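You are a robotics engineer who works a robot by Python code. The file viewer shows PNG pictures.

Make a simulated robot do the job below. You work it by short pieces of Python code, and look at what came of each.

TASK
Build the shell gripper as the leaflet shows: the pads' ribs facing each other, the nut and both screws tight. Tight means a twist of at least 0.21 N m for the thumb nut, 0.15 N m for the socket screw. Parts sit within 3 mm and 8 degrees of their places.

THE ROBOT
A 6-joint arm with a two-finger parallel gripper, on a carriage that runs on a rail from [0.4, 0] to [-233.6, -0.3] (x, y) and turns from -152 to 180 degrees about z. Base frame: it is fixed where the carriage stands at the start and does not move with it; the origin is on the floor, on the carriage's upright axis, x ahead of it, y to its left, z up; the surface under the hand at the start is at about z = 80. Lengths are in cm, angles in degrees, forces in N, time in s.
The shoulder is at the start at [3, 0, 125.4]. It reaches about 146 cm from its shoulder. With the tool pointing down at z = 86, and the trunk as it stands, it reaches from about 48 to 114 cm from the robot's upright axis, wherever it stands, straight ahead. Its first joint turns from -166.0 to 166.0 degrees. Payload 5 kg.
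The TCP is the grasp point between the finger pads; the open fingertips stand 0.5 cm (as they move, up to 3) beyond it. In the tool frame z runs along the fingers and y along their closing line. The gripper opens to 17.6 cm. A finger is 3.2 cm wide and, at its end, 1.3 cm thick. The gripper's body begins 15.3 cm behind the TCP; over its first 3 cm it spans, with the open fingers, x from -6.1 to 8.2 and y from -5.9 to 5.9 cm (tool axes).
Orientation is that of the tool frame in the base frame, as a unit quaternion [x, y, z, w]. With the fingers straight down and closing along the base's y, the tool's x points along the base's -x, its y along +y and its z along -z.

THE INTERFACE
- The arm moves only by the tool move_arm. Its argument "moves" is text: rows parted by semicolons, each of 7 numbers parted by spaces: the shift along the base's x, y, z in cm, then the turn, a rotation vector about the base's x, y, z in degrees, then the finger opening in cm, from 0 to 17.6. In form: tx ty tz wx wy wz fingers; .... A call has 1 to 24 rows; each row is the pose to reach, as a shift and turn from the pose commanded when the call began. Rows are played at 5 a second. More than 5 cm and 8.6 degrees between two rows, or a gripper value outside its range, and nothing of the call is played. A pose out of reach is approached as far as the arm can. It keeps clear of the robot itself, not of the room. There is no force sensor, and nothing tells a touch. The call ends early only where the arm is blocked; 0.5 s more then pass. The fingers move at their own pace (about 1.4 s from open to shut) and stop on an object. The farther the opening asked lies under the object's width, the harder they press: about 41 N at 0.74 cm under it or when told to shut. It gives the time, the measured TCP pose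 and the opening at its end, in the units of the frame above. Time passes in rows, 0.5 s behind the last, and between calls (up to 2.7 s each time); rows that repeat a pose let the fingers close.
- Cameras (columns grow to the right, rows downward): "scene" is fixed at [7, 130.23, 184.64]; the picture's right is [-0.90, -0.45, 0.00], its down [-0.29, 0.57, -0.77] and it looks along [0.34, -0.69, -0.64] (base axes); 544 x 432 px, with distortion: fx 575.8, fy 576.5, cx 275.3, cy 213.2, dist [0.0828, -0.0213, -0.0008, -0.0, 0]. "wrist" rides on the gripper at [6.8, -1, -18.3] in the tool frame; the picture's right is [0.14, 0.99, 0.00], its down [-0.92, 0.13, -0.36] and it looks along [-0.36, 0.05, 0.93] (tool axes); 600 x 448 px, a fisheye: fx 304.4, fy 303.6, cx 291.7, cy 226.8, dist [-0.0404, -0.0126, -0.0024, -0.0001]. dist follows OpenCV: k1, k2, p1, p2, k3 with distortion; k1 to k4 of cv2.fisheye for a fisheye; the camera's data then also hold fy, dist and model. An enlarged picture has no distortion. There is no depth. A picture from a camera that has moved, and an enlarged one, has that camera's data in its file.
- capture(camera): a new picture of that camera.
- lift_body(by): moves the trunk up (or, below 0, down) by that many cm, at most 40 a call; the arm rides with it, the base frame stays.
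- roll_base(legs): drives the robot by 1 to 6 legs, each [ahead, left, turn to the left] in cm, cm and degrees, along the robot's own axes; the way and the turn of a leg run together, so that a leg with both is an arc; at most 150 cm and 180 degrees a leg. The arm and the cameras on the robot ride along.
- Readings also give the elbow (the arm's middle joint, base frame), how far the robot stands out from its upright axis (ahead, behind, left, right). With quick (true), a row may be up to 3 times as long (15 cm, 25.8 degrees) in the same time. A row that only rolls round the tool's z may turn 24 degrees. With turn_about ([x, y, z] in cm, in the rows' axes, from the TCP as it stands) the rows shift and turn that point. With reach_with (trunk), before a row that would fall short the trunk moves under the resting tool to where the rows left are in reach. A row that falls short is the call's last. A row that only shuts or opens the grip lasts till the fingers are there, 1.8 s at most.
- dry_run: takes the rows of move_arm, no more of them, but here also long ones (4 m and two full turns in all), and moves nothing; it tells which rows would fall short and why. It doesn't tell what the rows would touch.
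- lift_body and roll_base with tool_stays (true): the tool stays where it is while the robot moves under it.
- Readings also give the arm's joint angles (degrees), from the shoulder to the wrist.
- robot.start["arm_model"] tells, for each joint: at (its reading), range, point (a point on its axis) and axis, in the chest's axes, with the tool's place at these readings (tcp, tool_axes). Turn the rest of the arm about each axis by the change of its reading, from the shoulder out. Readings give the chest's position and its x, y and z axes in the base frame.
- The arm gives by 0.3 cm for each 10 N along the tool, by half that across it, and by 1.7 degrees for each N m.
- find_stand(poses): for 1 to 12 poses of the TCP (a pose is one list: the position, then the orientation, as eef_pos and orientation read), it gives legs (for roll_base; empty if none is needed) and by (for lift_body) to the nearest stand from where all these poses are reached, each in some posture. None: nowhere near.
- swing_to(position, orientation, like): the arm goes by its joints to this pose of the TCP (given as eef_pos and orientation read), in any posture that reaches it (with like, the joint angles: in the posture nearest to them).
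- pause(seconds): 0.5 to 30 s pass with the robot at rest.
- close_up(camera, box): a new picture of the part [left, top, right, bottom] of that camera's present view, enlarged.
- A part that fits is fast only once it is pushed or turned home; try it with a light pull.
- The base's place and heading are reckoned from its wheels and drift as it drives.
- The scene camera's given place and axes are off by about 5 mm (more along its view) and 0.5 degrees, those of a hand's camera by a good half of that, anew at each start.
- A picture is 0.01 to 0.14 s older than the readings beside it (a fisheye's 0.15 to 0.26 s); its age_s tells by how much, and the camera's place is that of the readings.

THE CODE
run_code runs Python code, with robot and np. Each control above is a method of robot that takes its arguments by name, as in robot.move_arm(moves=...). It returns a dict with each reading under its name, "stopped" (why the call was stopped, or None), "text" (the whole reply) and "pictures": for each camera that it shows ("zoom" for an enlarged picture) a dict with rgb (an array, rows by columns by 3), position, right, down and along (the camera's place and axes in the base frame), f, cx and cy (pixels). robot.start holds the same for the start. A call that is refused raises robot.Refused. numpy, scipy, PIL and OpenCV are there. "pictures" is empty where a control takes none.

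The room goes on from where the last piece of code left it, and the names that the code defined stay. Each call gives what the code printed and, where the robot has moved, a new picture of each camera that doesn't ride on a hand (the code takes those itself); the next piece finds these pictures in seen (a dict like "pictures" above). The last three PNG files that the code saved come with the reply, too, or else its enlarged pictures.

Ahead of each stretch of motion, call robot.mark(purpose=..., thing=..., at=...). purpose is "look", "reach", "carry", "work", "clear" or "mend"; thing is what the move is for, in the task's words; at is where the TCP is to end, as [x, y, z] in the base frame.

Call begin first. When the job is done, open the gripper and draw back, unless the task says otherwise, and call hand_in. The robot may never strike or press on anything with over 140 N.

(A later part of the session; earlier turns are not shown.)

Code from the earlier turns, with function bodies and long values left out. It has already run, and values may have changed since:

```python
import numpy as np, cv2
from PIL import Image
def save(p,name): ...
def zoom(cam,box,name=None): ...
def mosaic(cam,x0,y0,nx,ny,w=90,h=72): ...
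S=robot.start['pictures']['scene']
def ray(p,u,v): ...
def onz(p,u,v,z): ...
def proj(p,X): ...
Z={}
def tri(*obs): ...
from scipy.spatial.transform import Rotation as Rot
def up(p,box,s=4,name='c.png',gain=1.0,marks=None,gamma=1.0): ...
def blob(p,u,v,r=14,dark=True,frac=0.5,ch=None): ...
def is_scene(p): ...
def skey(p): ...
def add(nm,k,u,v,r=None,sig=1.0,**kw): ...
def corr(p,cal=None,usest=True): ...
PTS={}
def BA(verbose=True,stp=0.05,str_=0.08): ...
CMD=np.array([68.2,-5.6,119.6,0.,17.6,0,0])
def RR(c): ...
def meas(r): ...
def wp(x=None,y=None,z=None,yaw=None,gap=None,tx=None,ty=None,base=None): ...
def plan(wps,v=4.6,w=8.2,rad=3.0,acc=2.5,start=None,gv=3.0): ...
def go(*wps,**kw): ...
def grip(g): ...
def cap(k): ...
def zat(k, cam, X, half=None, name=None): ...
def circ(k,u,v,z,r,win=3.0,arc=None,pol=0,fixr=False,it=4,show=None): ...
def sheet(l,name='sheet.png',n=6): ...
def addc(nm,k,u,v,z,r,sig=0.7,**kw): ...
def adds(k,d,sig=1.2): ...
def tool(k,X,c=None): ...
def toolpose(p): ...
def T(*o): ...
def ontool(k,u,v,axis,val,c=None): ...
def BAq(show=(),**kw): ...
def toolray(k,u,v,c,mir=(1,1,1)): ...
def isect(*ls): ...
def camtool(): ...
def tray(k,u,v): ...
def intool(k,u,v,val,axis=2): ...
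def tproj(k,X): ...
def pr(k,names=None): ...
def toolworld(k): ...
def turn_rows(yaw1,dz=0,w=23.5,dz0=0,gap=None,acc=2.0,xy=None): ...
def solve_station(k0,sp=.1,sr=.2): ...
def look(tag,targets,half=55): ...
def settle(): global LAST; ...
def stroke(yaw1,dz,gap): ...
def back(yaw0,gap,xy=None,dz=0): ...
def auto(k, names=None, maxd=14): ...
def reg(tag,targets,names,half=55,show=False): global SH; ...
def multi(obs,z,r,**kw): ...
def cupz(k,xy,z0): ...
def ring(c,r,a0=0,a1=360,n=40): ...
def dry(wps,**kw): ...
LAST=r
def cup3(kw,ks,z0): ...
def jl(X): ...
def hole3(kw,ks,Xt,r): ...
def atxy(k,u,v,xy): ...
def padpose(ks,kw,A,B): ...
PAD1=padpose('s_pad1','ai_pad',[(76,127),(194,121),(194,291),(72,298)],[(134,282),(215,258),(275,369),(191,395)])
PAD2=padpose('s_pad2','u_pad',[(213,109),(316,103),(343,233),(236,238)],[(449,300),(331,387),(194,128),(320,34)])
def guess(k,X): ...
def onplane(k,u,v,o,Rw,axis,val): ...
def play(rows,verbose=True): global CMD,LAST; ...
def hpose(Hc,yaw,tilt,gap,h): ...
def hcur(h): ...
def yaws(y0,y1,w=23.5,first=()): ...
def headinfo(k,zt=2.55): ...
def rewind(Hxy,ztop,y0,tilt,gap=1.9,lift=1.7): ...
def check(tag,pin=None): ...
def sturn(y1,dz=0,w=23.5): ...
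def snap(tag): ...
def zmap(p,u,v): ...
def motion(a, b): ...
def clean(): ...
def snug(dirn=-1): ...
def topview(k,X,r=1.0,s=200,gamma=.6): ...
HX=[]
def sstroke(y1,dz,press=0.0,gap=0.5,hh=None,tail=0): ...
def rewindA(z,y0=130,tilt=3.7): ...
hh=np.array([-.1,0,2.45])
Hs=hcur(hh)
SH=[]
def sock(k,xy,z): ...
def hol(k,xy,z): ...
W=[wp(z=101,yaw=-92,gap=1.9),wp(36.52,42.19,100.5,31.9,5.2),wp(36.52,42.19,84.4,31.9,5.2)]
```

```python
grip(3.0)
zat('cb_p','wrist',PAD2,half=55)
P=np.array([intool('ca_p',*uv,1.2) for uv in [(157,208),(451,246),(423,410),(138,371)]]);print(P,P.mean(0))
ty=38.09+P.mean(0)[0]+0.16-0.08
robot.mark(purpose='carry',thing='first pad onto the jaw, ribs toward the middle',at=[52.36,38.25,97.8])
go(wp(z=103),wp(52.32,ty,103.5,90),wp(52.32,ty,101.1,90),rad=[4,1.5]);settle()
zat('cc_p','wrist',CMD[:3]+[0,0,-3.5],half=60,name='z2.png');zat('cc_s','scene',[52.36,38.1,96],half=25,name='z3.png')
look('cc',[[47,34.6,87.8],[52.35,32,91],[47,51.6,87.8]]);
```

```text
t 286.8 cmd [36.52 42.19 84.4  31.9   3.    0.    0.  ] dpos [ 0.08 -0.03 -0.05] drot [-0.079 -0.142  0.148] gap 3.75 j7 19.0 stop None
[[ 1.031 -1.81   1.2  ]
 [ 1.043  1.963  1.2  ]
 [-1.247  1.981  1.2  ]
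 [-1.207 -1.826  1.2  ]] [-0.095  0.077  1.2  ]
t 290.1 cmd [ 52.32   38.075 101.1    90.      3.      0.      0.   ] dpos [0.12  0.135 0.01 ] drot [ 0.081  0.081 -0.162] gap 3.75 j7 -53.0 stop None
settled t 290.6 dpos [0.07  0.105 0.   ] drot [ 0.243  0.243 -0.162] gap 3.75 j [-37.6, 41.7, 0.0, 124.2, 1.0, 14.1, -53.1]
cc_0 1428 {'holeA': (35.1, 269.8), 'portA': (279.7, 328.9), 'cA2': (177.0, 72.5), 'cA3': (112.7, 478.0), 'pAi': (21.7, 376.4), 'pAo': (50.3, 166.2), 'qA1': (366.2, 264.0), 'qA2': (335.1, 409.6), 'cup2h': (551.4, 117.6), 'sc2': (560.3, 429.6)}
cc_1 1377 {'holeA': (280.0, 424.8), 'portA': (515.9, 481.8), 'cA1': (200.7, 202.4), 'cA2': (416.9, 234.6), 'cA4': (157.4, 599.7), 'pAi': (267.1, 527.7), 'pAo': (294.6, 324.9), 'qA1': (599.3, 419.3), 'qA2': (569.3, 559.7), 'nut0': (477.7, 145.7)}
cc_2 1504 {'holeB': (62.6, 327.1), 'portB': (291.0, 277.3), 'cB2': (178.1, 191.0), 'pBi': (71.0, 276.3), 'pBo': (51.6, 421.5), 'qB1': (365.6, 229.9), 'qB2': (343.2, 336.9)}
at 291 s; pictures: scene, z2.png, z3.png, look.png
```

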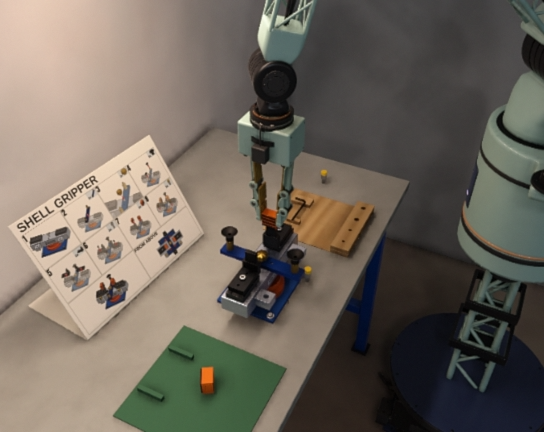

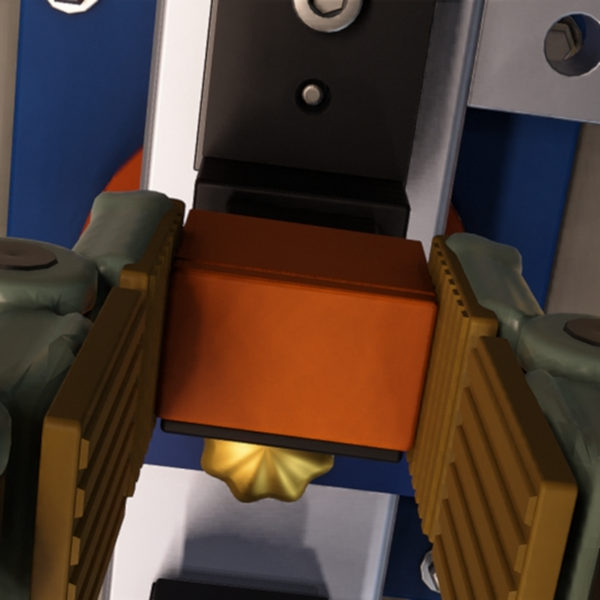

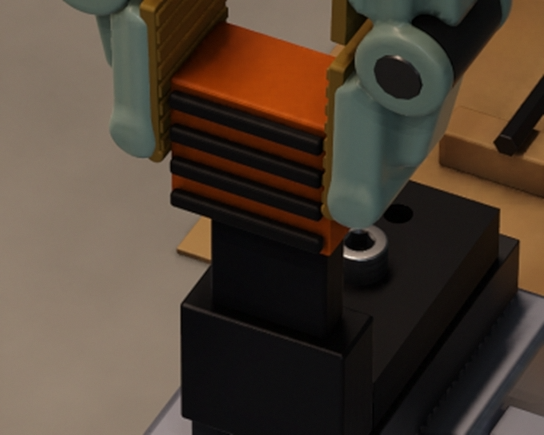

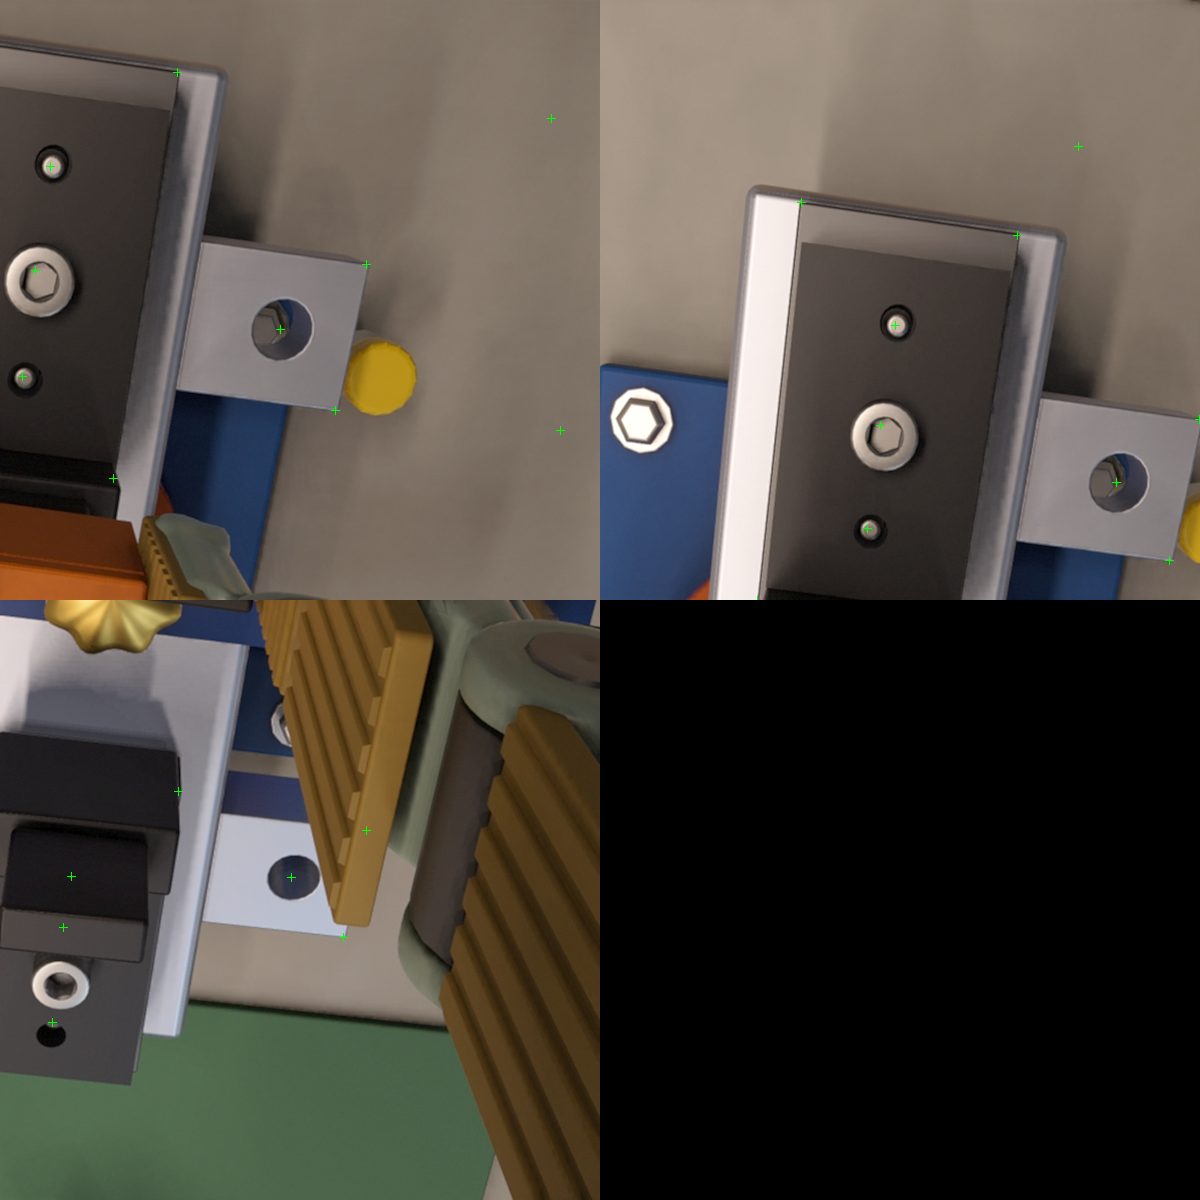

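```python
SH=[];auto('cc_0',['portA']);auto('cc_1',['pAo','pAi']);auto('cc_2',['portB'])
adds('cc_1',dict(cA1=(201,202)),1.5);adds('cc_0',dict(qA1=(367,264),qA2=(337,410),cA2=(179,72)),1.5)
o,Rw=solve_station('cc')
def hw(k,xy,r,z=91.3):
    c=proj(corr(Z[k]),[*xy,z])[0];c2,x=circ(k,*c,z,r,win=5,fixr=True,it=2,pol=1);c2,x=circ(k,*c2,z,r,win=2,pol=1,show=SH);return x
print('jaw holes',hw('cc_1',(52.37,31.91),.33),hw('cc_1',(52.37,35.9),.33))
def edges(c,size,yaw=0):
    sx,sy,sz=np.array(size)/2;V=np.array([[a*sx,b*sy,d*sz] for a in(-1,1) for b in(-1,1) for d in(-1,1)])
    V=Rot.from_euler('z',yaw,degrees=True).apply(V)+c
    return [(V[i],V[j]) for i in range(8) for j in range(i) if bin(i^j).count('1')==1]
def overlay(k,box,s,E,name=None,gamma=.55):
    im=up(Z[k],box,s,None,gamma=gamma)
    for col,L_ in E:
        for a,b in L_:
            for q in proj(corr(Z[k]),np.linspace(a,b,14)):
                cv2.circle(im,(int(round((q[0]-box[0]+.5)*s-.5)),int(round((q[1]-box[1]+.5)*s-.5))),1,col,-1)
    if name: Image.fromarray(im).save(name)
    return im
Pt=np.array([intool('cc_p',*uv,1.2) for uv in [(173,271),(438,303),(413,451),(157,418)]]);Pw=o+Pt@Rw.T;print(Pt,Pw.mean(0))
pc=Pw.mean(0)-[0,0,1.71]
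E=[((0,255,0),edges(pc,(3.8,2.28,3.42))),((255,0,255),edges([52.36,38.09,94.6],(2.75,.97,2.85))),((0,255,255),edges([52.36,38.09,91.55],(4.0,1.57,3.3)))]
overlay('cc_p',[130,140,470,480],3,E,'z1.png');overlay('cc_s',[150,10,400,435],3,E,'z2.png');
```

```text
station [ 0.011 -0.025 -0.021  0.042 -0.022 -0.068] {'portA': 0.4, 'pAo': 0.4, 'pAi': 0.9, 'portB': 0.4, 'cA1': 1.1, 'qA1': 0.7, 'qA2': 0.5, 'cA2': 1.0}
tool [ 52.419  38.12  101.023] minus cmd [ 0.099  0.045 -0.077] [ 0.376  0.266 -0.251]
jaw holes [52.389 31.859  0.323] [52.347 35.866  0.343]
[[ 0.986 -1.838  1.2  ]
 [ 1.03   1.912  1.2  ]
 [-1.25   1.932  1.2  ]
 [-1.242 -1.838  1.2  ]] [52.372 38.247 99.824]
at 291 s; pictures: z1.png, z2.png
```

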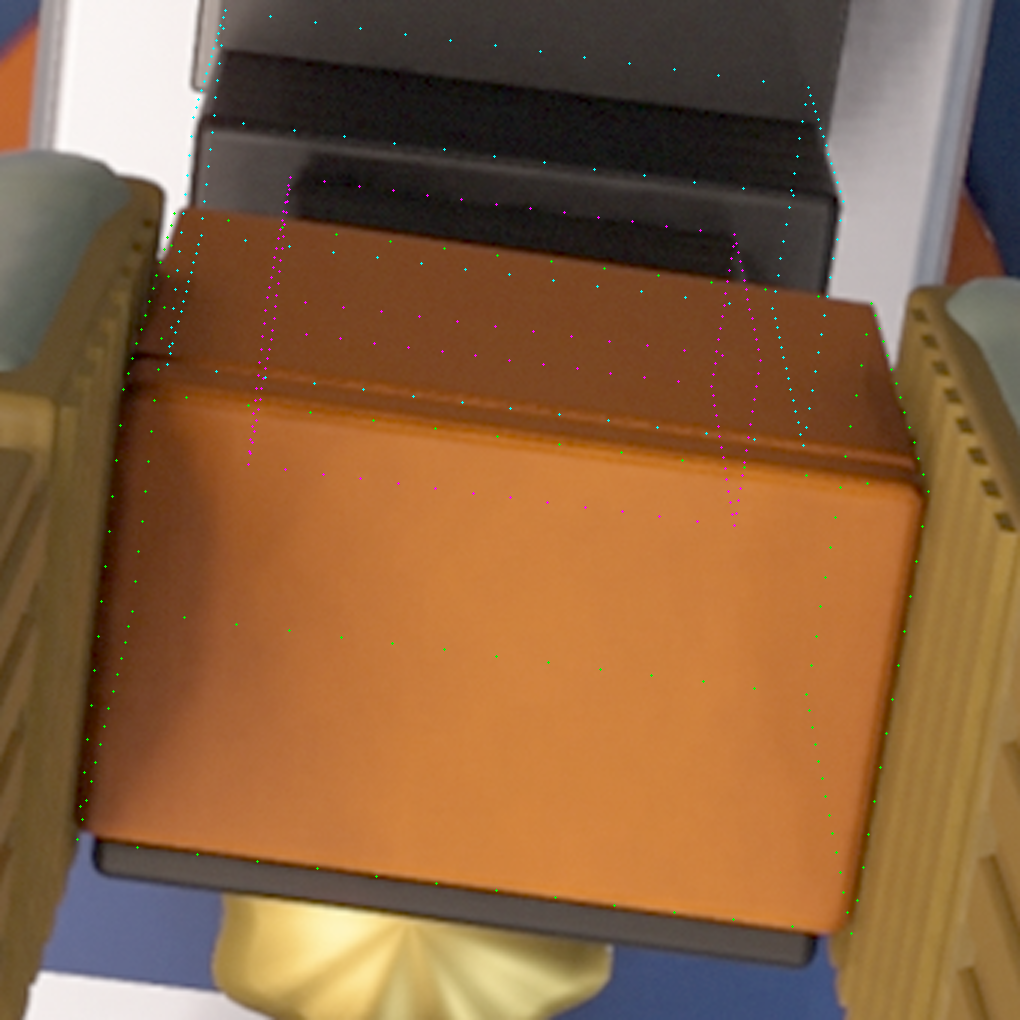

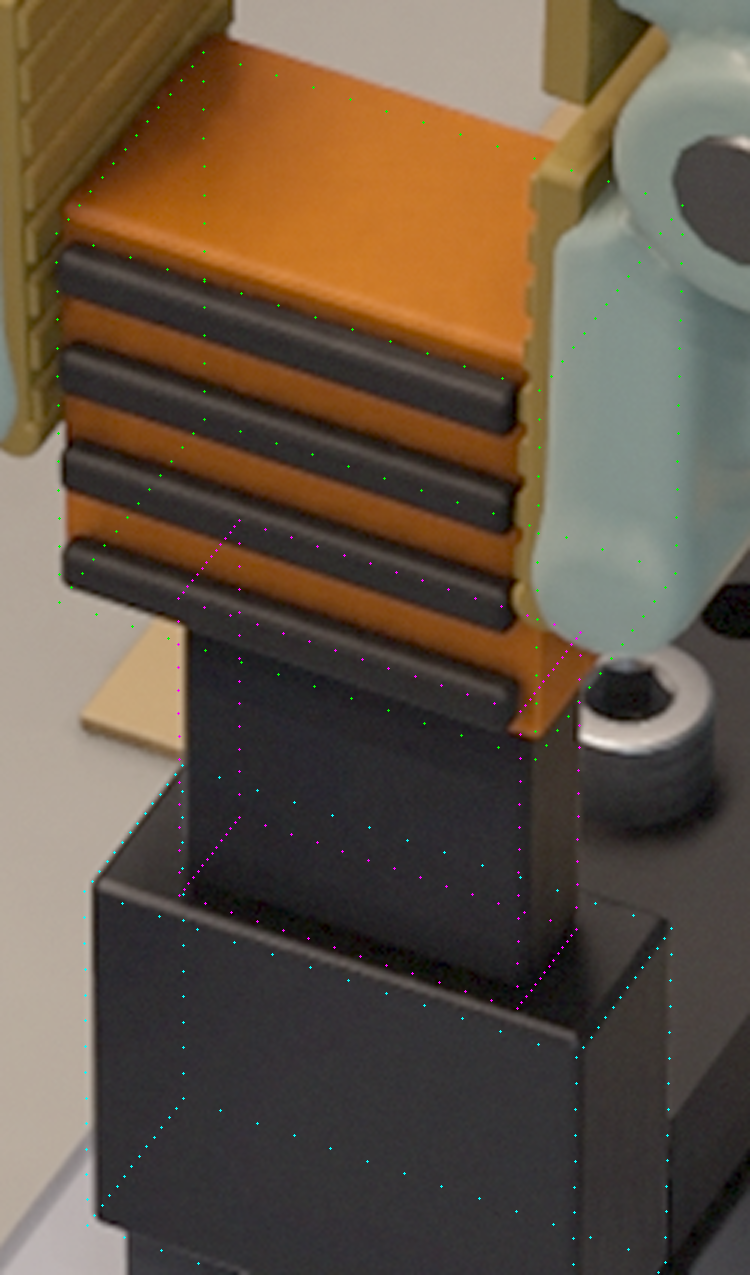

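```python
go(wp(52.285,38.055,100.85,90.8),wp(52.285,38.055,100.05,90.8),v=0.5,rad=.2)
zat('cd_s','scene',[52.36,38.1,96],half=25,name='z3.png')
```

```text
t 291.9 cmd [ 52.285  38.055 100.05   90.8     3.      0.      0.   ] dpos [ 0.035  0.145 -0.09 ] drot [ 0.161  0.163 -0.152] gap 3.75 j7 -54.3 stop None
at 292 s; pictures: scene, z3.png
```

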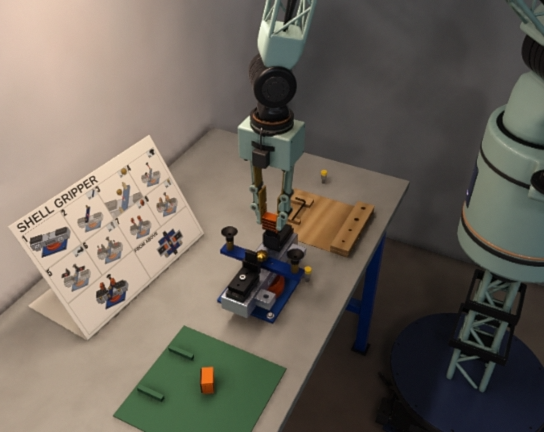

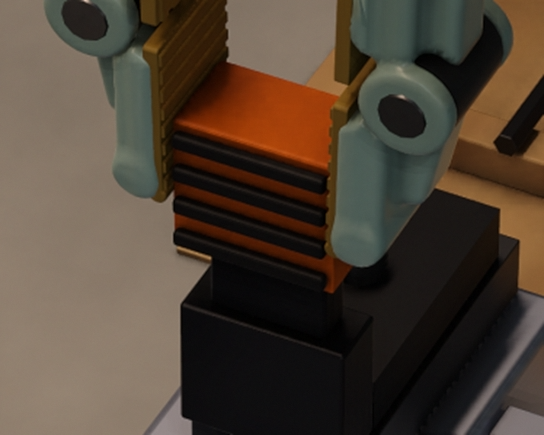

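```python
robot.mark(purpose='work',thing='first pad: press it onto the jaw',at=[52.3,38.1,97.8])
go(wp(z=97.3),v=0.8);settle()
zat('ce_s','scene',[52.36,38.1,96],half=25);overlay('ce_s',[130,80,420,435],3,[((0,255,0),edges([52.324,38.21,94.91],(3.8,2.28,3.42),.6))],'z1.png');
```

```text
t 293.4 cmd [52.285 38.055 97.3   90.8    3.     0.     0.   ] dpos [0.085 0.015 0.6  ] drot [-0.323 -0.164 -0.152] gap 3.75 j7 -51.7 stop None
settled t 293.9 dpos [ 0.055 -0.015  0.42 ] drot [1.134 0.008 0.01 ] gap 3.75 j [-37.3, 44.6, 0.0, 124.7, 4.9, 10.1, -58.4]
at 294 s; pictures: scene, z1.png
```

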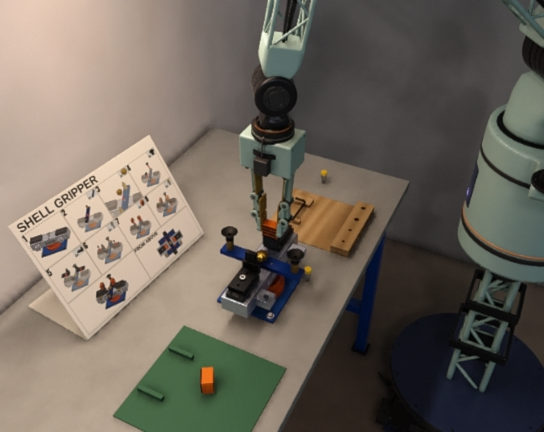

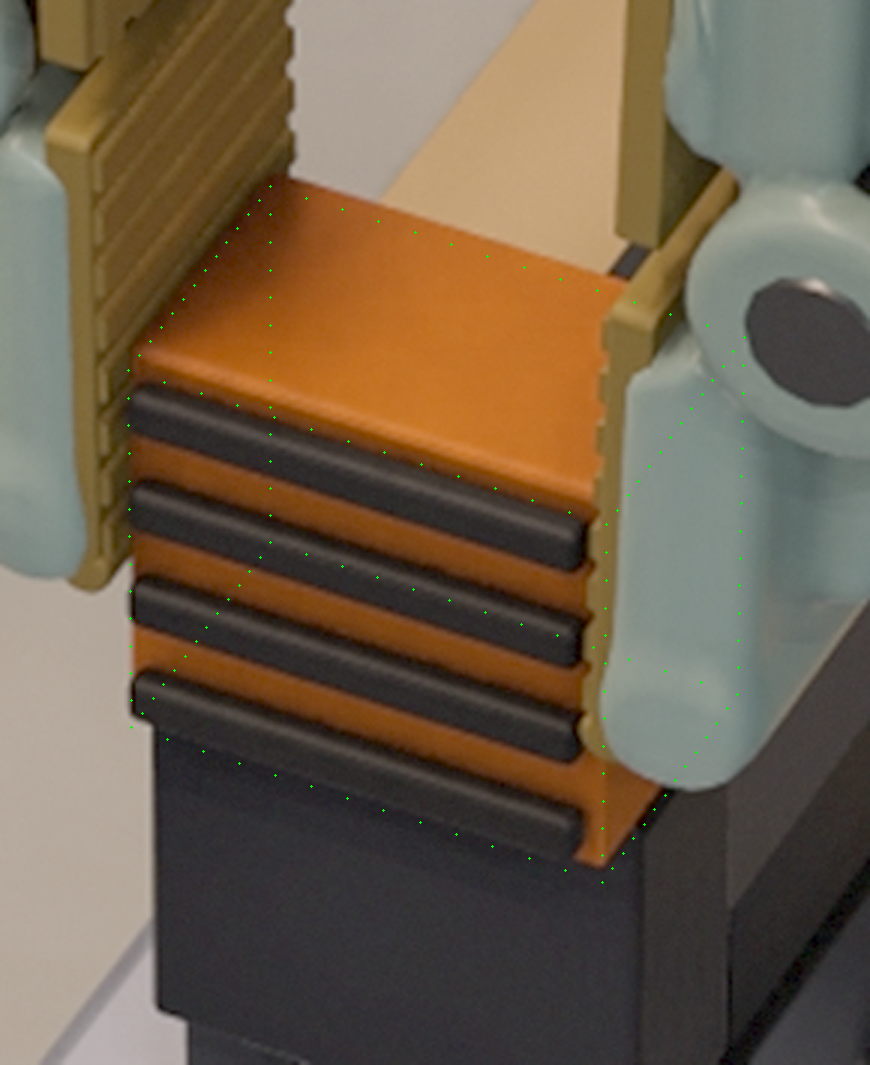

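```python
robot.mark(purpose='clear',thing='first pad',at=[52.3,38.1,101])
play([wp(z=97.7),wp(z=97.7,gap=5.2)])
robot.mark(purpose='reach',thing='second pad',at=[49.52,72.69,84.75])
go(wp(z=102),wp(51.3,52,102,62),wp(49.47,72.65,93,30.3),wp(49.47,72.65,84.75,30.3),rad=[1.8,8,4]);settle()
save(cap('cf'),'z1.png');zat('cf_p','wrist',PAD1,half=55,name='z2.png')
zat('cf_s','scene',[52.36,38.1,96],half=25,name='z3.png')
```

```text
t 294.7 cmd [52.285 38.055 97.7   90.8    5.2    0.     0.   ] dpos [-0.015 -0.065 -0.07 ] drot [-0.001  0.162 -0.152] gap 5.19 j7 -53.3 stop None
t 297.9 cmd [49.47 72.65 84.75 30.3   5.2   0.    0.  ] dpos [-0.14  0.   -0.08] drot [-0.17   0.191 -0.172] gap 5.19 j7 27.2 stop None
settled t 298.4 dpos [-0.12 -0.02 -0.06] drot [-0.03   0.111 -0.172] gap 5.19 j [-57.4, 64.2, 0.0, 88.1, 0.1, 27.7, 27.1]
at 298 s; pictures: scene, z1.png, z2.png, z3.png
```

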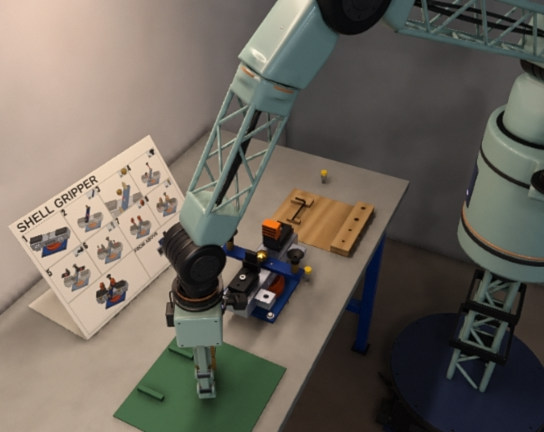

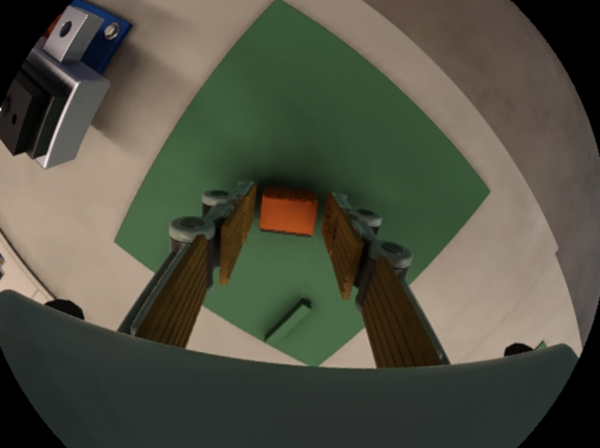

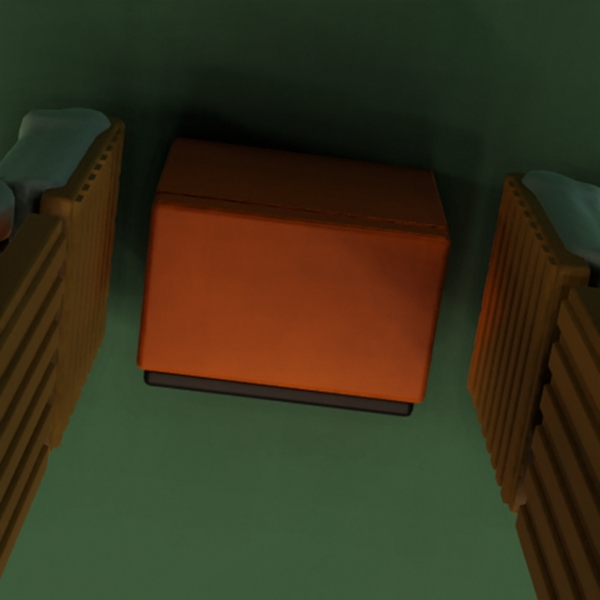

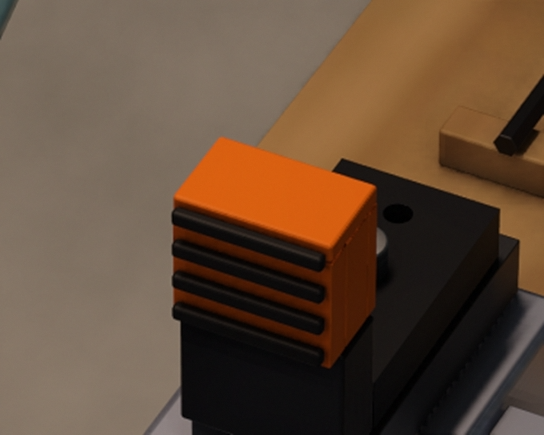

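```python
grip(3.0)
P=np.array([intool('cf_p',*uv,1.15) for uv in [(153,203),(450,238),(426,403),(137,366)]]);print(P.mean(0))
ty=48.16-(P.mean(0)[0]+0.16)-0.07
robot.mark(purpose='carry',thing='second pad onto the jaw, ribs facing the first',at=[52.36,48.05,97.8])
go(wp(z=100,yaw=15),wp(52.3,ty,103.5,-90),wp(52.3,ty,101.15,-90),rad=[6,1.5]);settle()
zat('cg_p','wrist',CMD[:3]+[0,0,-3.5],half=60,name='z2.png');zat('cg_s','scene',[52.36,48.1,96],half=25,name='z3.png')
look('cg',[[47,51.6,87.8],[52.35,53,91],[47,34.6,87.8]]);
```

```text
t 299.5 cmd [49.47 72.65 84.75 30.3   3.    0.    0.  ] dpos [-0.12 -0.02 -0.06] drot [-0.03   0.111 -0.172] gap 3.81 j7 27.0 stop None
[-0.088 -0.082  1.15 ]
t 303.7 cmd [ 52.3    48.018 101.15  -90.      3.      0.      0.   ] dpos [-0.05  -0.018 -0.2  ] drot [-0.162 -0.162 -0.   ] gap 3.81 j7 134.8 stop None
settled t 304.2 dpos [-0.07  -0.038 -0.15 ] drot [-0.162 -0.324 -0.   ] gap 3.81 j [-44.3, 44.0, 0.0, 115.9, -0.6, 20.0, 134.9]
cg_0 1386 {'holeB': (570.3, 338.4), 'portB': (316.9, 327.0), 'cB2': (444.8, 513.0), 'pBi': (557.0, 441.6), 'pBo': (585.2, 235.9), 'qB1': (240.9, 389.5), 'qB2': (248.3, 241.2)}
cg_1 1428 {'holeB': (291.2, 354.5), 'portB': (30.1, 342.8), 'cB1': (364.8, 561.1), 'cB2': (161.9, 534.4), 'pBi': (277.5, 460.9), 'pBo': (306.6, 248.9)}
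cg_2 1482 {'h4': (102.5, 536.1), 'holeA': (534.4, 370.8), 'portA': (320.8, 272.0), 'cA2': (428.1, 494.5), 'cA3': (458.2, 213.9), 'pAi': (542.9, 320.7), 'pAo': (523.1, 462.5), 'qA1': (254.4, 318.9), 'qA2': (260.1, 209.4), 'stud': (582.2, 30.5), 'nut0': (386.6, 376.6), 'cup2h': (115.3, 286.1), 'sc2': (36.5, 67.4)}
at 304 s; pictures: scene, z2.png, z3.png, look.png
```

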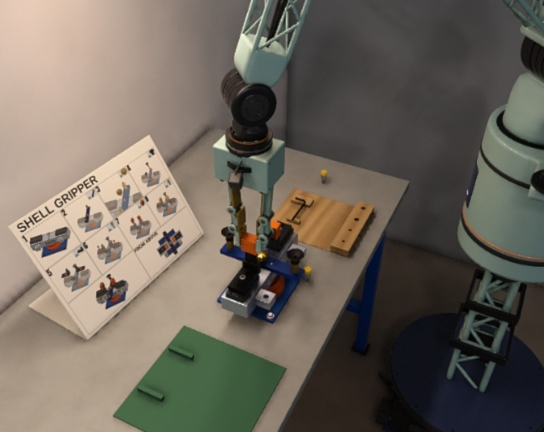

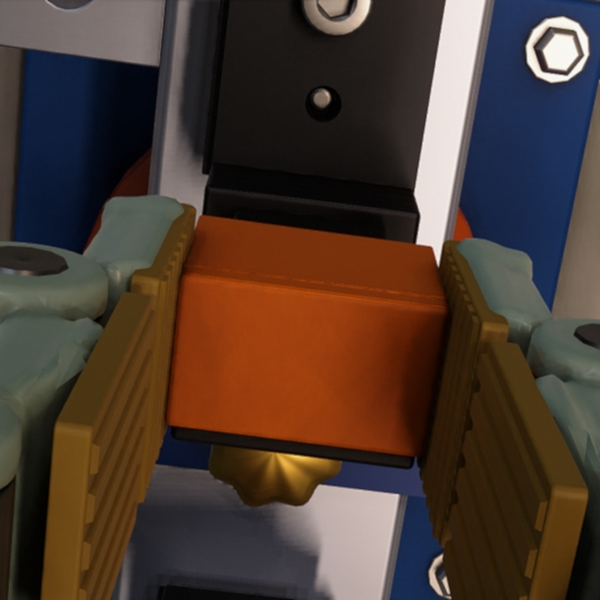

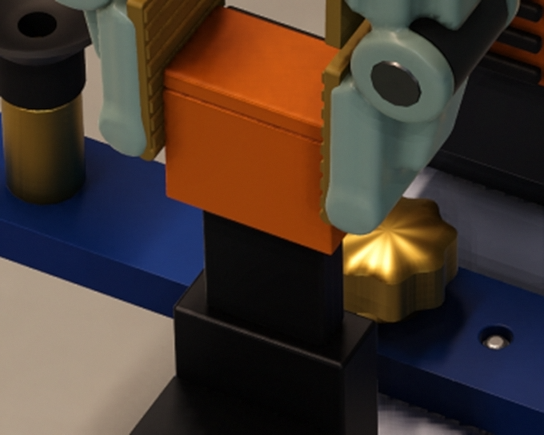

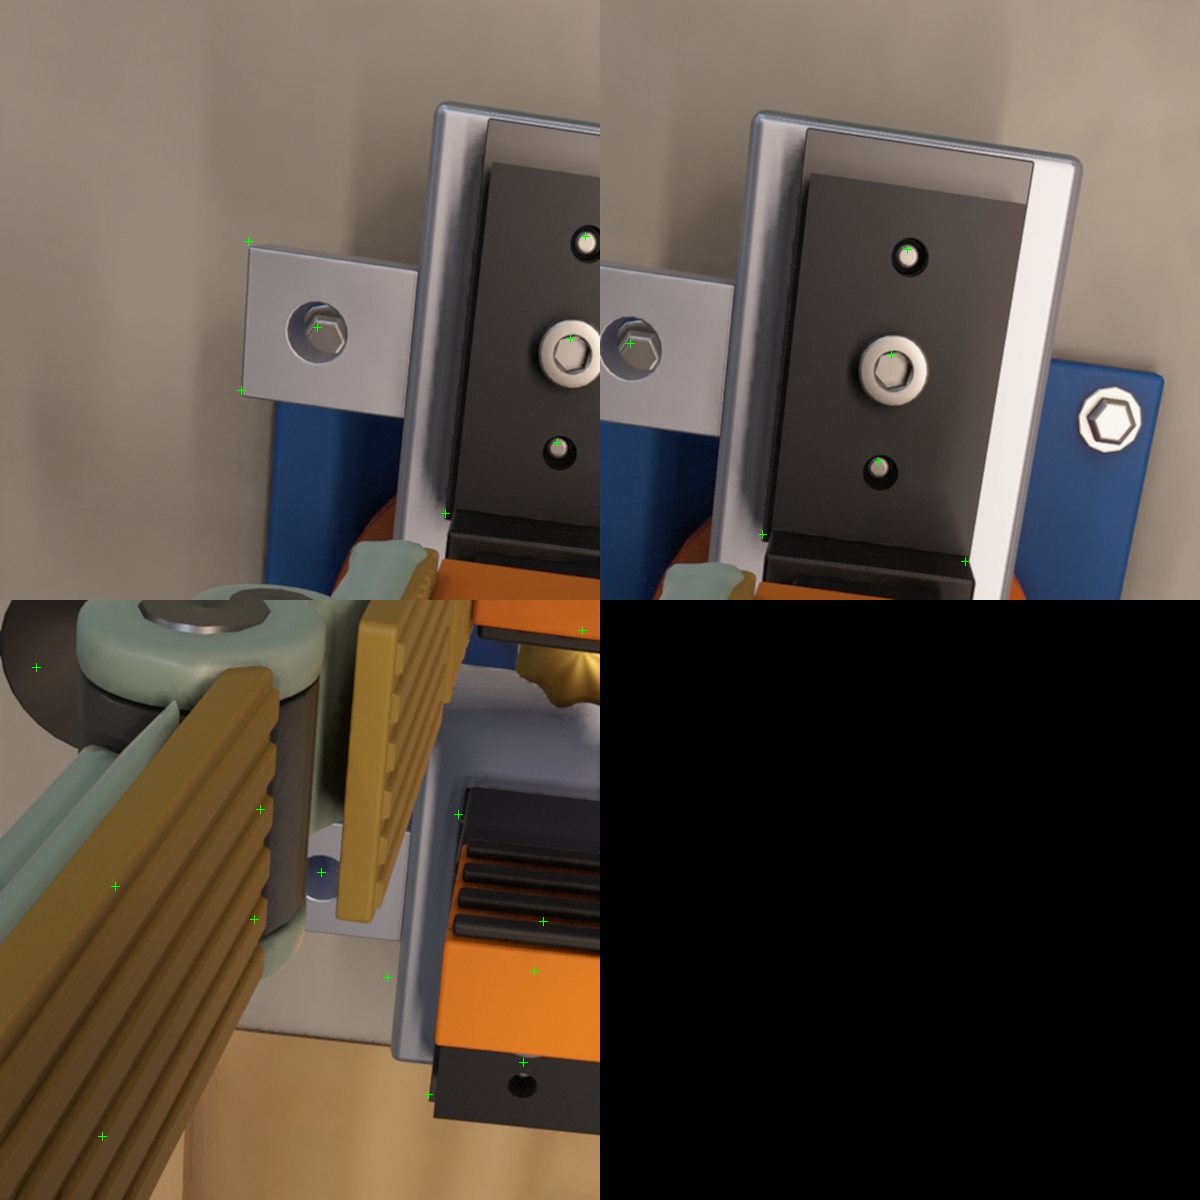

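```python
SH=[];auto('cg_0',['portB']);auto('cg_1',['pBo','pBi'])
adds('cg_0',dict(qB1=(242,395),qB2=(250,247),cB2=(446,519)),1.5);adds('cg_2',dict(cA2=(429,501),portA=(321,278)),2)
o,Rw=solve_station('cg')
a=hw('cg_1',(52.36,54.36),.33);b=hw('cg_1',(52.36,50.35),.33);u=(b-a)[:2]/np.linalg.norm((b-a)[:2]);tab=(a+b)[:2]/2+4.185*u;jy=np.degrees(np.arctan2(u[1],u[0]))+90;print('jaw holes',a,b,'tab',tab,'yaw',jy)
Pt=np.array([intool('cg_p',*uv,1.12) for uv in [(183,275),(448,306),(424,457),(168,425)]]);Pw=o+Pt@Rw.T;print(Pt,Pw.mean(0))
slot=o+Rw@(Pt.mean(0)+[.16,0,3.42]);print('slot mouth',slot)
pc=Pw.mean(0)-[0,0,1.71]
E=[((0,255,0),edges(pc,(3.8,2.28,3.42))),((255,0,255),edges([*tab,94.65],(2.75,.97,2.85),jy)),((0,255,255),edges([*tab,91.6],(4.0,1.57,3.3),jy))]
overlay('cg_p',[130,140,470,480],3,E,'z1.png');overlay('cg_s',[150,0,400,435],3,E,'z2.png');
```

```text
station [-0.037  0.042 -0.053  0.118  0.004  0.014] {'portB': 0.8, 'pBi': 0.3, 'pBo': 0.8, 'qB1': 0.2, 'qB2': 0.7, 'cB2': 0.5, 'cA2': 0.4, 'portA': 0.3}
tool [ 52.299  48.074 101.112] minus cmd [-0.001  0.055 -0.038] [-0.119 -0.352  0.053]
jaw holes [52.361 54.337  0.342] [52.37  50.329  0.343] tab [52.375 48.148] yaw 0.126361012115197
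[[ 1.028 -1.844  1.12 ]
 [ 1.087  1.887  1.12 ]
 [-1.226  1.928  1.12 ]
 [-1.234 -1.826  1.12 ]] [52.342 47.985 99.993]
slot mouth [52.362 48.138 96.572]
at 304 s; pictures: z1.png, z2.png
```

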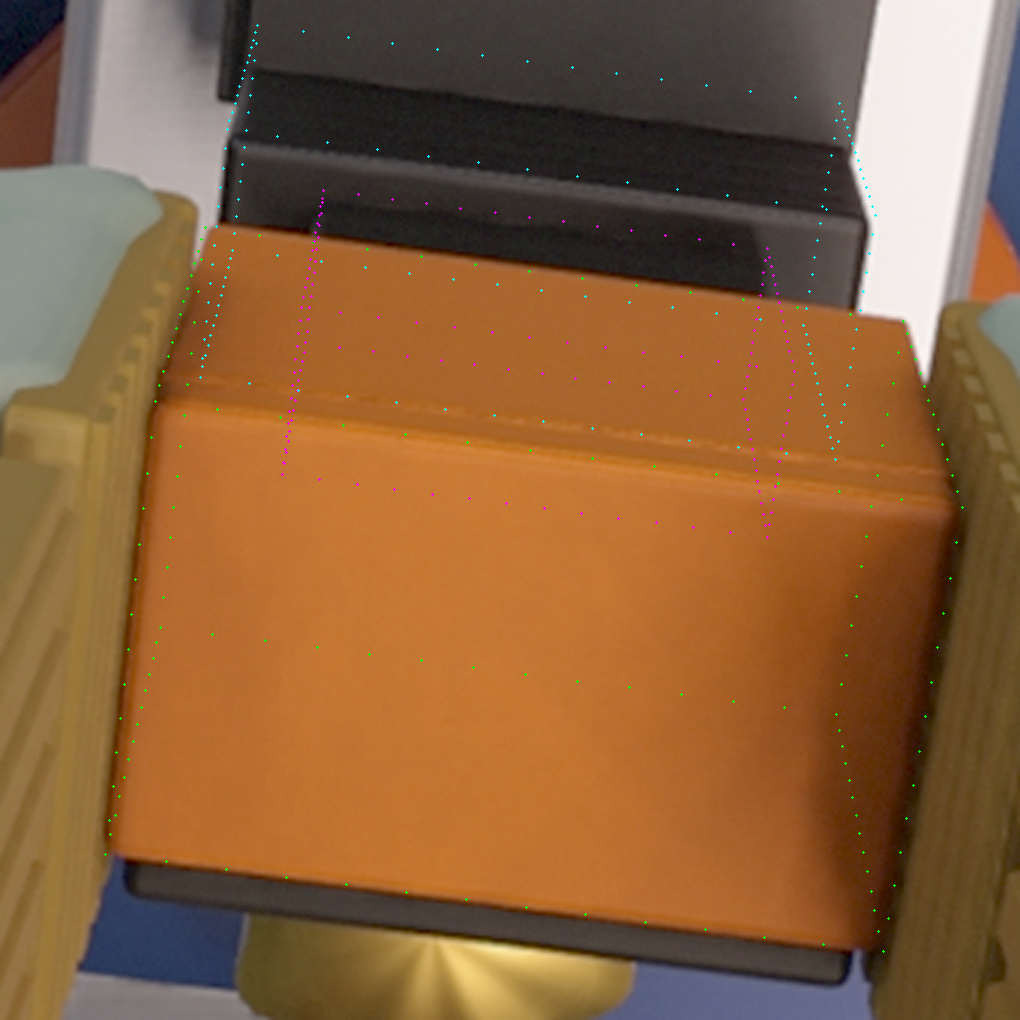

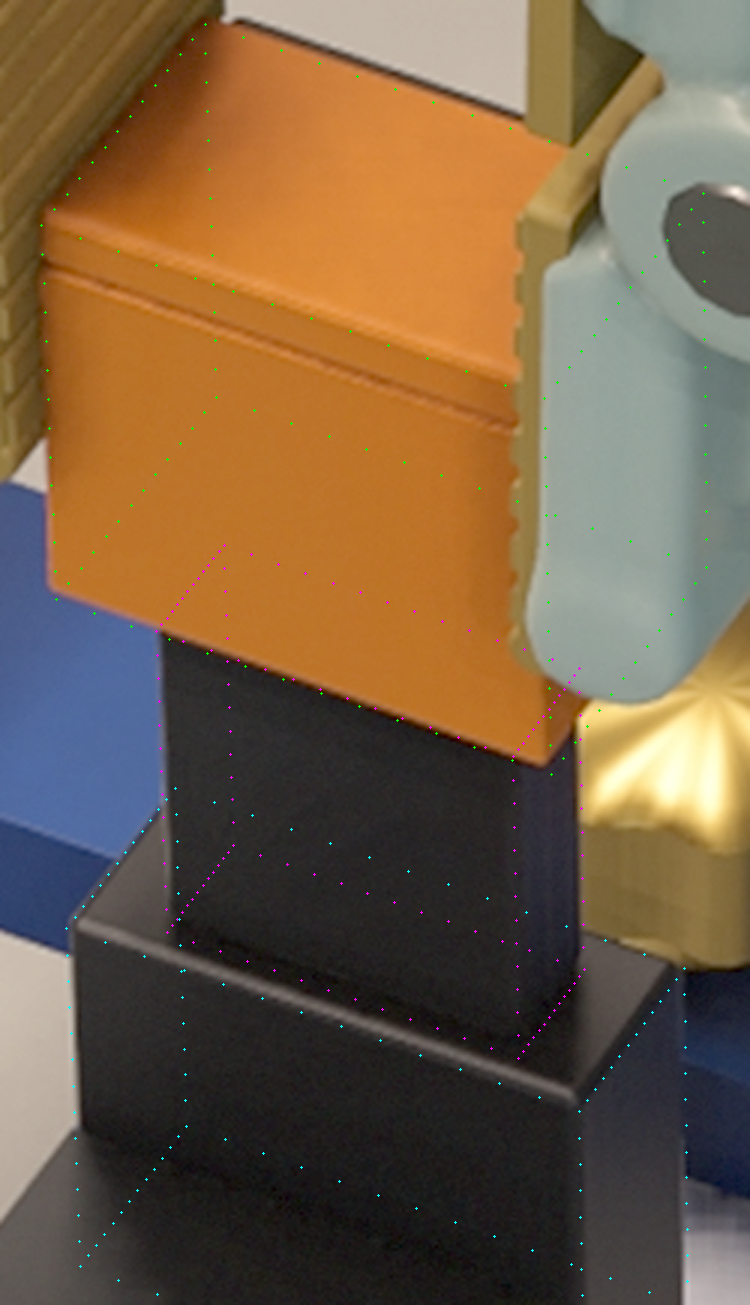

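```python
r=go(wp(z=100.05),v=0.5)
if meas(r)[0][2]<0.2:
    robot.mark(purpose='work',thing='second pad: press it onto the jaw',at=[52.3,48.05,97.85])
    go(wp(z=97.4),v=0.8);settle()
zat('ch_s','scene',[52.36,48.1,96],half=25);overlay('ch_s',[130,80,420,435],3,[((0,255,0),edges([52.37,47.98,95.0],(3.8,2.28,3.42),0))],'z1.png')
zat('s_pl1','scene',[55.73,-4.15,82],half=15);zat('s_pl2','scene',[43.38,35.74,82],half=15)
Image.fromarray(np.hstack([up(Z[k],[0,0,544,435],1,None,gamma=.7) for k in ['s_pl1','s_pl2']])).save('z2.png')
sheet([up(Z[k],[0,0,600,600],1,None,gamma=.7) for k in ['ad_plug','u_plug']],'z3.png')
```

```text
t 305.4 cmd [ 52.3    48.018 100.05  -90.      3.      0.      0.   ] dpos [-0.01  -0.108 -0.09 ] drot [-0.162 -0.324 -0.   ] gap 3.81 j7 134.9 stop None
t 306.7 cmd [ 52.3    48.018  97.4   -90.      3.      0.      0.   ] dpos [ 0.07  -0.108  0.37 ] drot [-0.162 -0.162  0.081] gap 3.81 j7 134.6 stop None
settled t 307.2 dpos [ 0.07  -0.098  0.37 ] drot [-0.081 -0.081  0.081] gap 3.81 j [-44.2, 46.8, 0.0, 115.6, -0.3, 17.7, 134.4]
at 307 s; pictures: scene, z1.png, z2.png, z3.png
```

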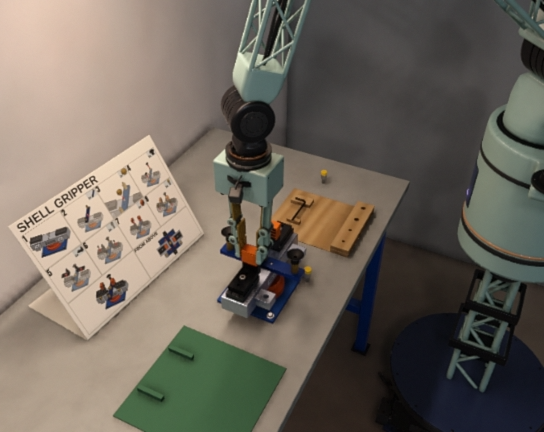

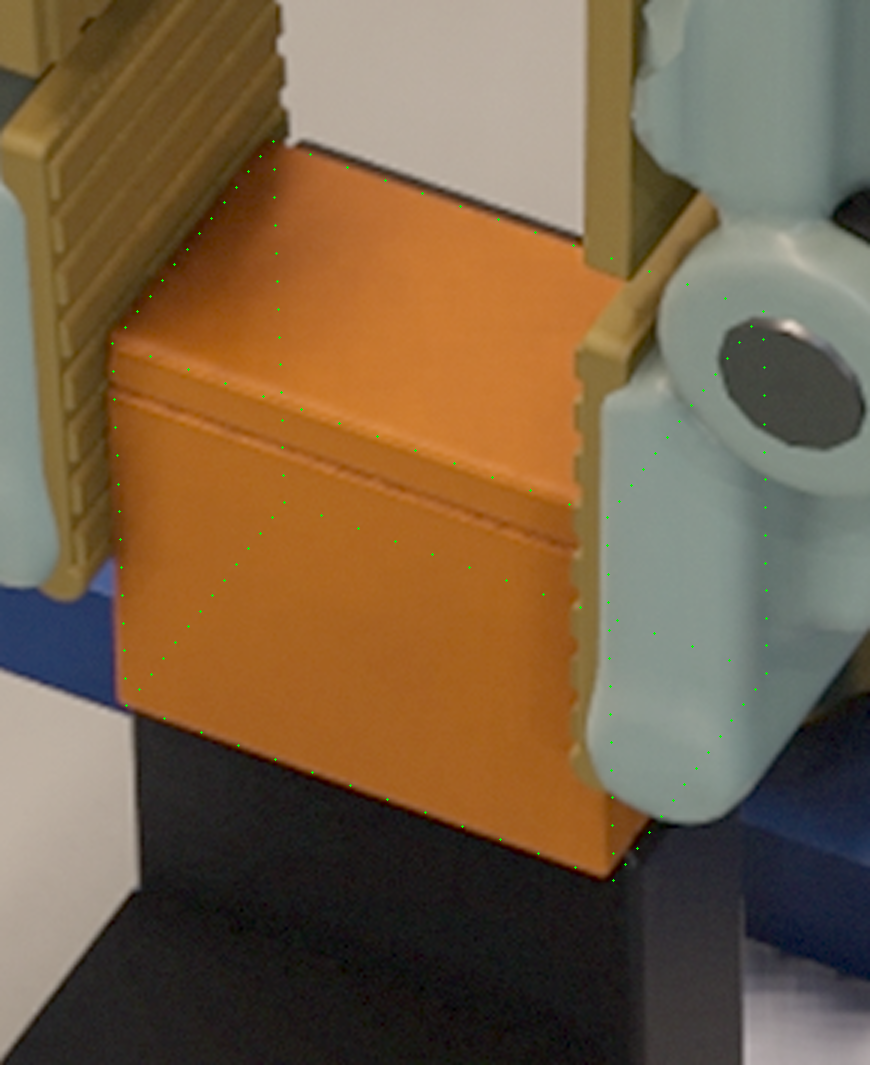

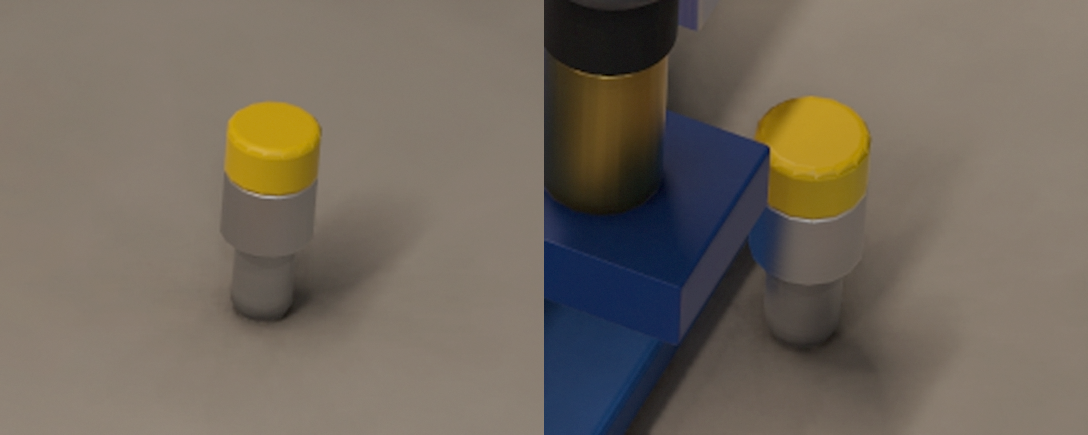

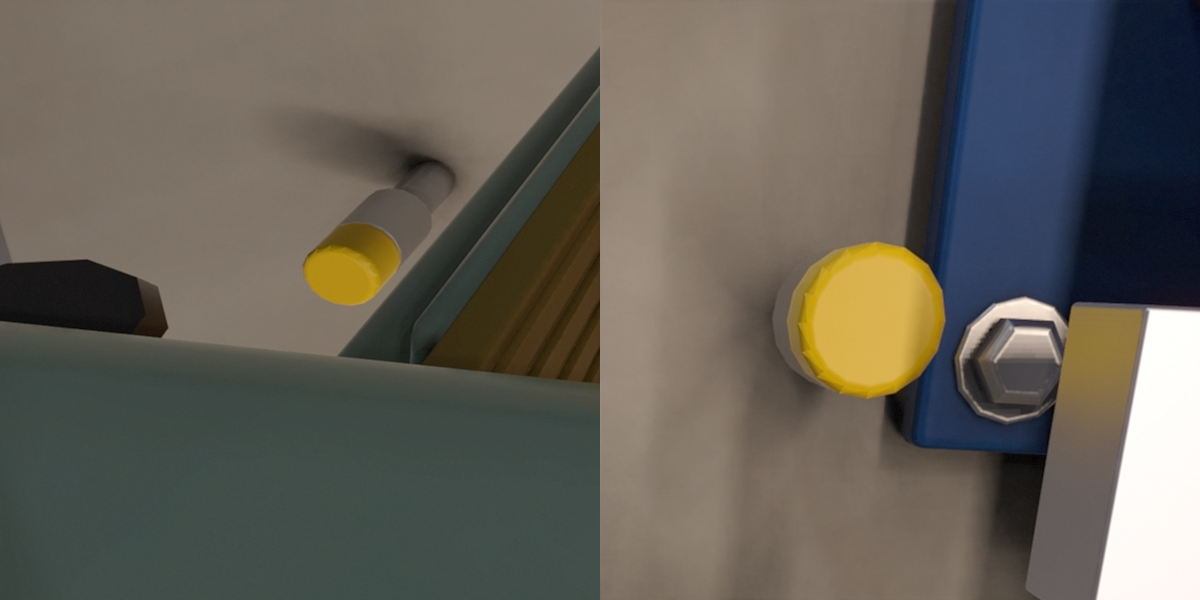

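```python
SH=[]
PL2=multi([('u_plug',274,320),('s_pl2',269,135),guess('cc_0',[43.4,35.75,83.8]),guess('ak_0',[43.4,35.75,83.8])],83.8,.88,win=6)
PL1=multi([('ad_plug',345,277),('s_pl1',274,128)],83.8,.85,win=4)
print('wrist only',T(('ad_plug',345,277),('wfar',39,441)))
sheet(SH)
for nm,uv in [('cap bottom',(268,218)),('body bottom',(261,282)),('stem bottom',(259,344))]:
    r_=.6 if 'stem' in nm else .92;d=(S['position'][:2]-PL2[:2]);d/=np.linalg.norm(d);print(nm,atxy('s_pl2',*uv,PL2[:2]+d*r_))
print('stem r',np.linalg.norm(onz(corr(Z['s_pl2']),221,310,80.4)-onz(corr(Z['s_pl2']),298,312,80.4))/2,'body r',np.linalg.norm(onz(corr(Z['s_pl2']),207,245,81.5)-onz(corr(Z['s_pl2']),319,247,81.5))/2)
```

```text
[43.415 35.877 83.875] [0.011, 0.007, 0.008, 0.006] [np.float64(0.892), np.float64(0.862), np.float64(0.888), np.float64(0.888)]
[55.784 -4.347 83.704] [0.022, 0.022] [np.float64(0.876), np.float64(0.873)]
wrist only (array([55.742, -4.135, 83.786]), [0.023, 0.023])
cap bottom [43.008 36.706 83.028]
body bottom [43.051 36.723 81.622]
stem bottom [43.14  36.414 79.919]
stem r 0.5997679890981695 body r 0.8699031874360947
at 307 s; pictures: sheet.png
```

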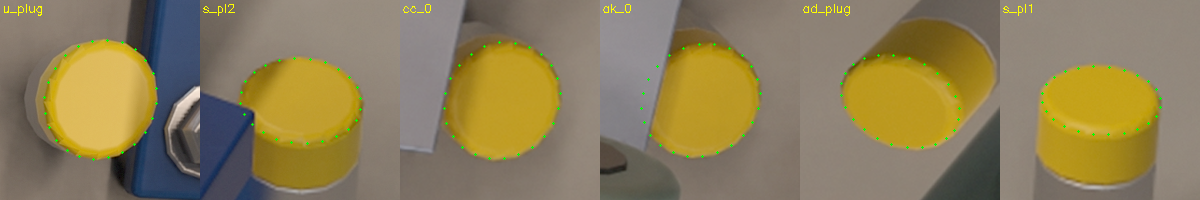

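```python
import os
print([ (k,Z[k]['rgb'].shape) for k in list(Z)[:30]])
r=robot.capture(camera='scene'); 
from PIL import Image
Image.fromarray(r['pictures']['scene']['rgb']).resize((1088,864),Image.LANCZOS).save('scene.png')
print(LAST['text'])
```

```text
[('body', (435, 544, 3)), ('board', (435, 544, 3)), ('small', (435, 544, 3)), ('jawA', (435, 544, 3)), ('jawB', (435, 544, 3)), ('key', (435, 544, 3)), ('wbody', (600, 600, 3)), ('wboard', (600, 600, 3)), ('wfar', (600, 600, 3)), ('w1', (600, 600, 3)), ('w2', (600, 600, 3)), ('w3', (600, 600, 3)), ('g0', (435, 544, 3)), ('gl', (600, 600, 3)), ('gr', (600, 600, 3)), ('bar', (435, 544, 3)), ('wbar', (600, 600, 3)), ('a0', (448, 600, 3)), ('a_A', (600, 600, 3)), ('a_B', (600, 600, 3)), ('a_bar', (600, 600, 3)), ('a_f', (435, 544, 3)), ('a_jB', (600, 600, 3)), ('a_jA', (600, 600, 3)), ('s_A', (435, 544, 3)), ('s_B', (435, 544, 3)), ('b0', (448, 600, 3)), ('b_bar', (600, 600, 3)), ('b_s', (435, 544, 3)), ('b_B', (600, 600, 3))]
time: 307.2
eef_pos: [52.37, 47.92, 97.77]
orientation: [0.707, 0.708, 0.0, 0.001]
finger_gap: 3.81
joint angles: [-44.2, 46.8, 0.0, 115.6, -0.3, 17.7, 134.4]
elbow: [38.92, 35.33, 174.75]
trunk travel left (down, up): [-30.1, 4.9]
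robot x, y, heading: [0.24, -0.18, 0.0]
stands out: [59.4, 256.6, 57.0, 24.7]
chest position: [-0.04, -0.05, 133.26]
chest axes: [[1.0, -0.0001, 0.0002], [0.0001, 1.0, 0.0004], [-0.0002, -0.0004, 1.0]]
at 307 s; pictures: scene.png
```

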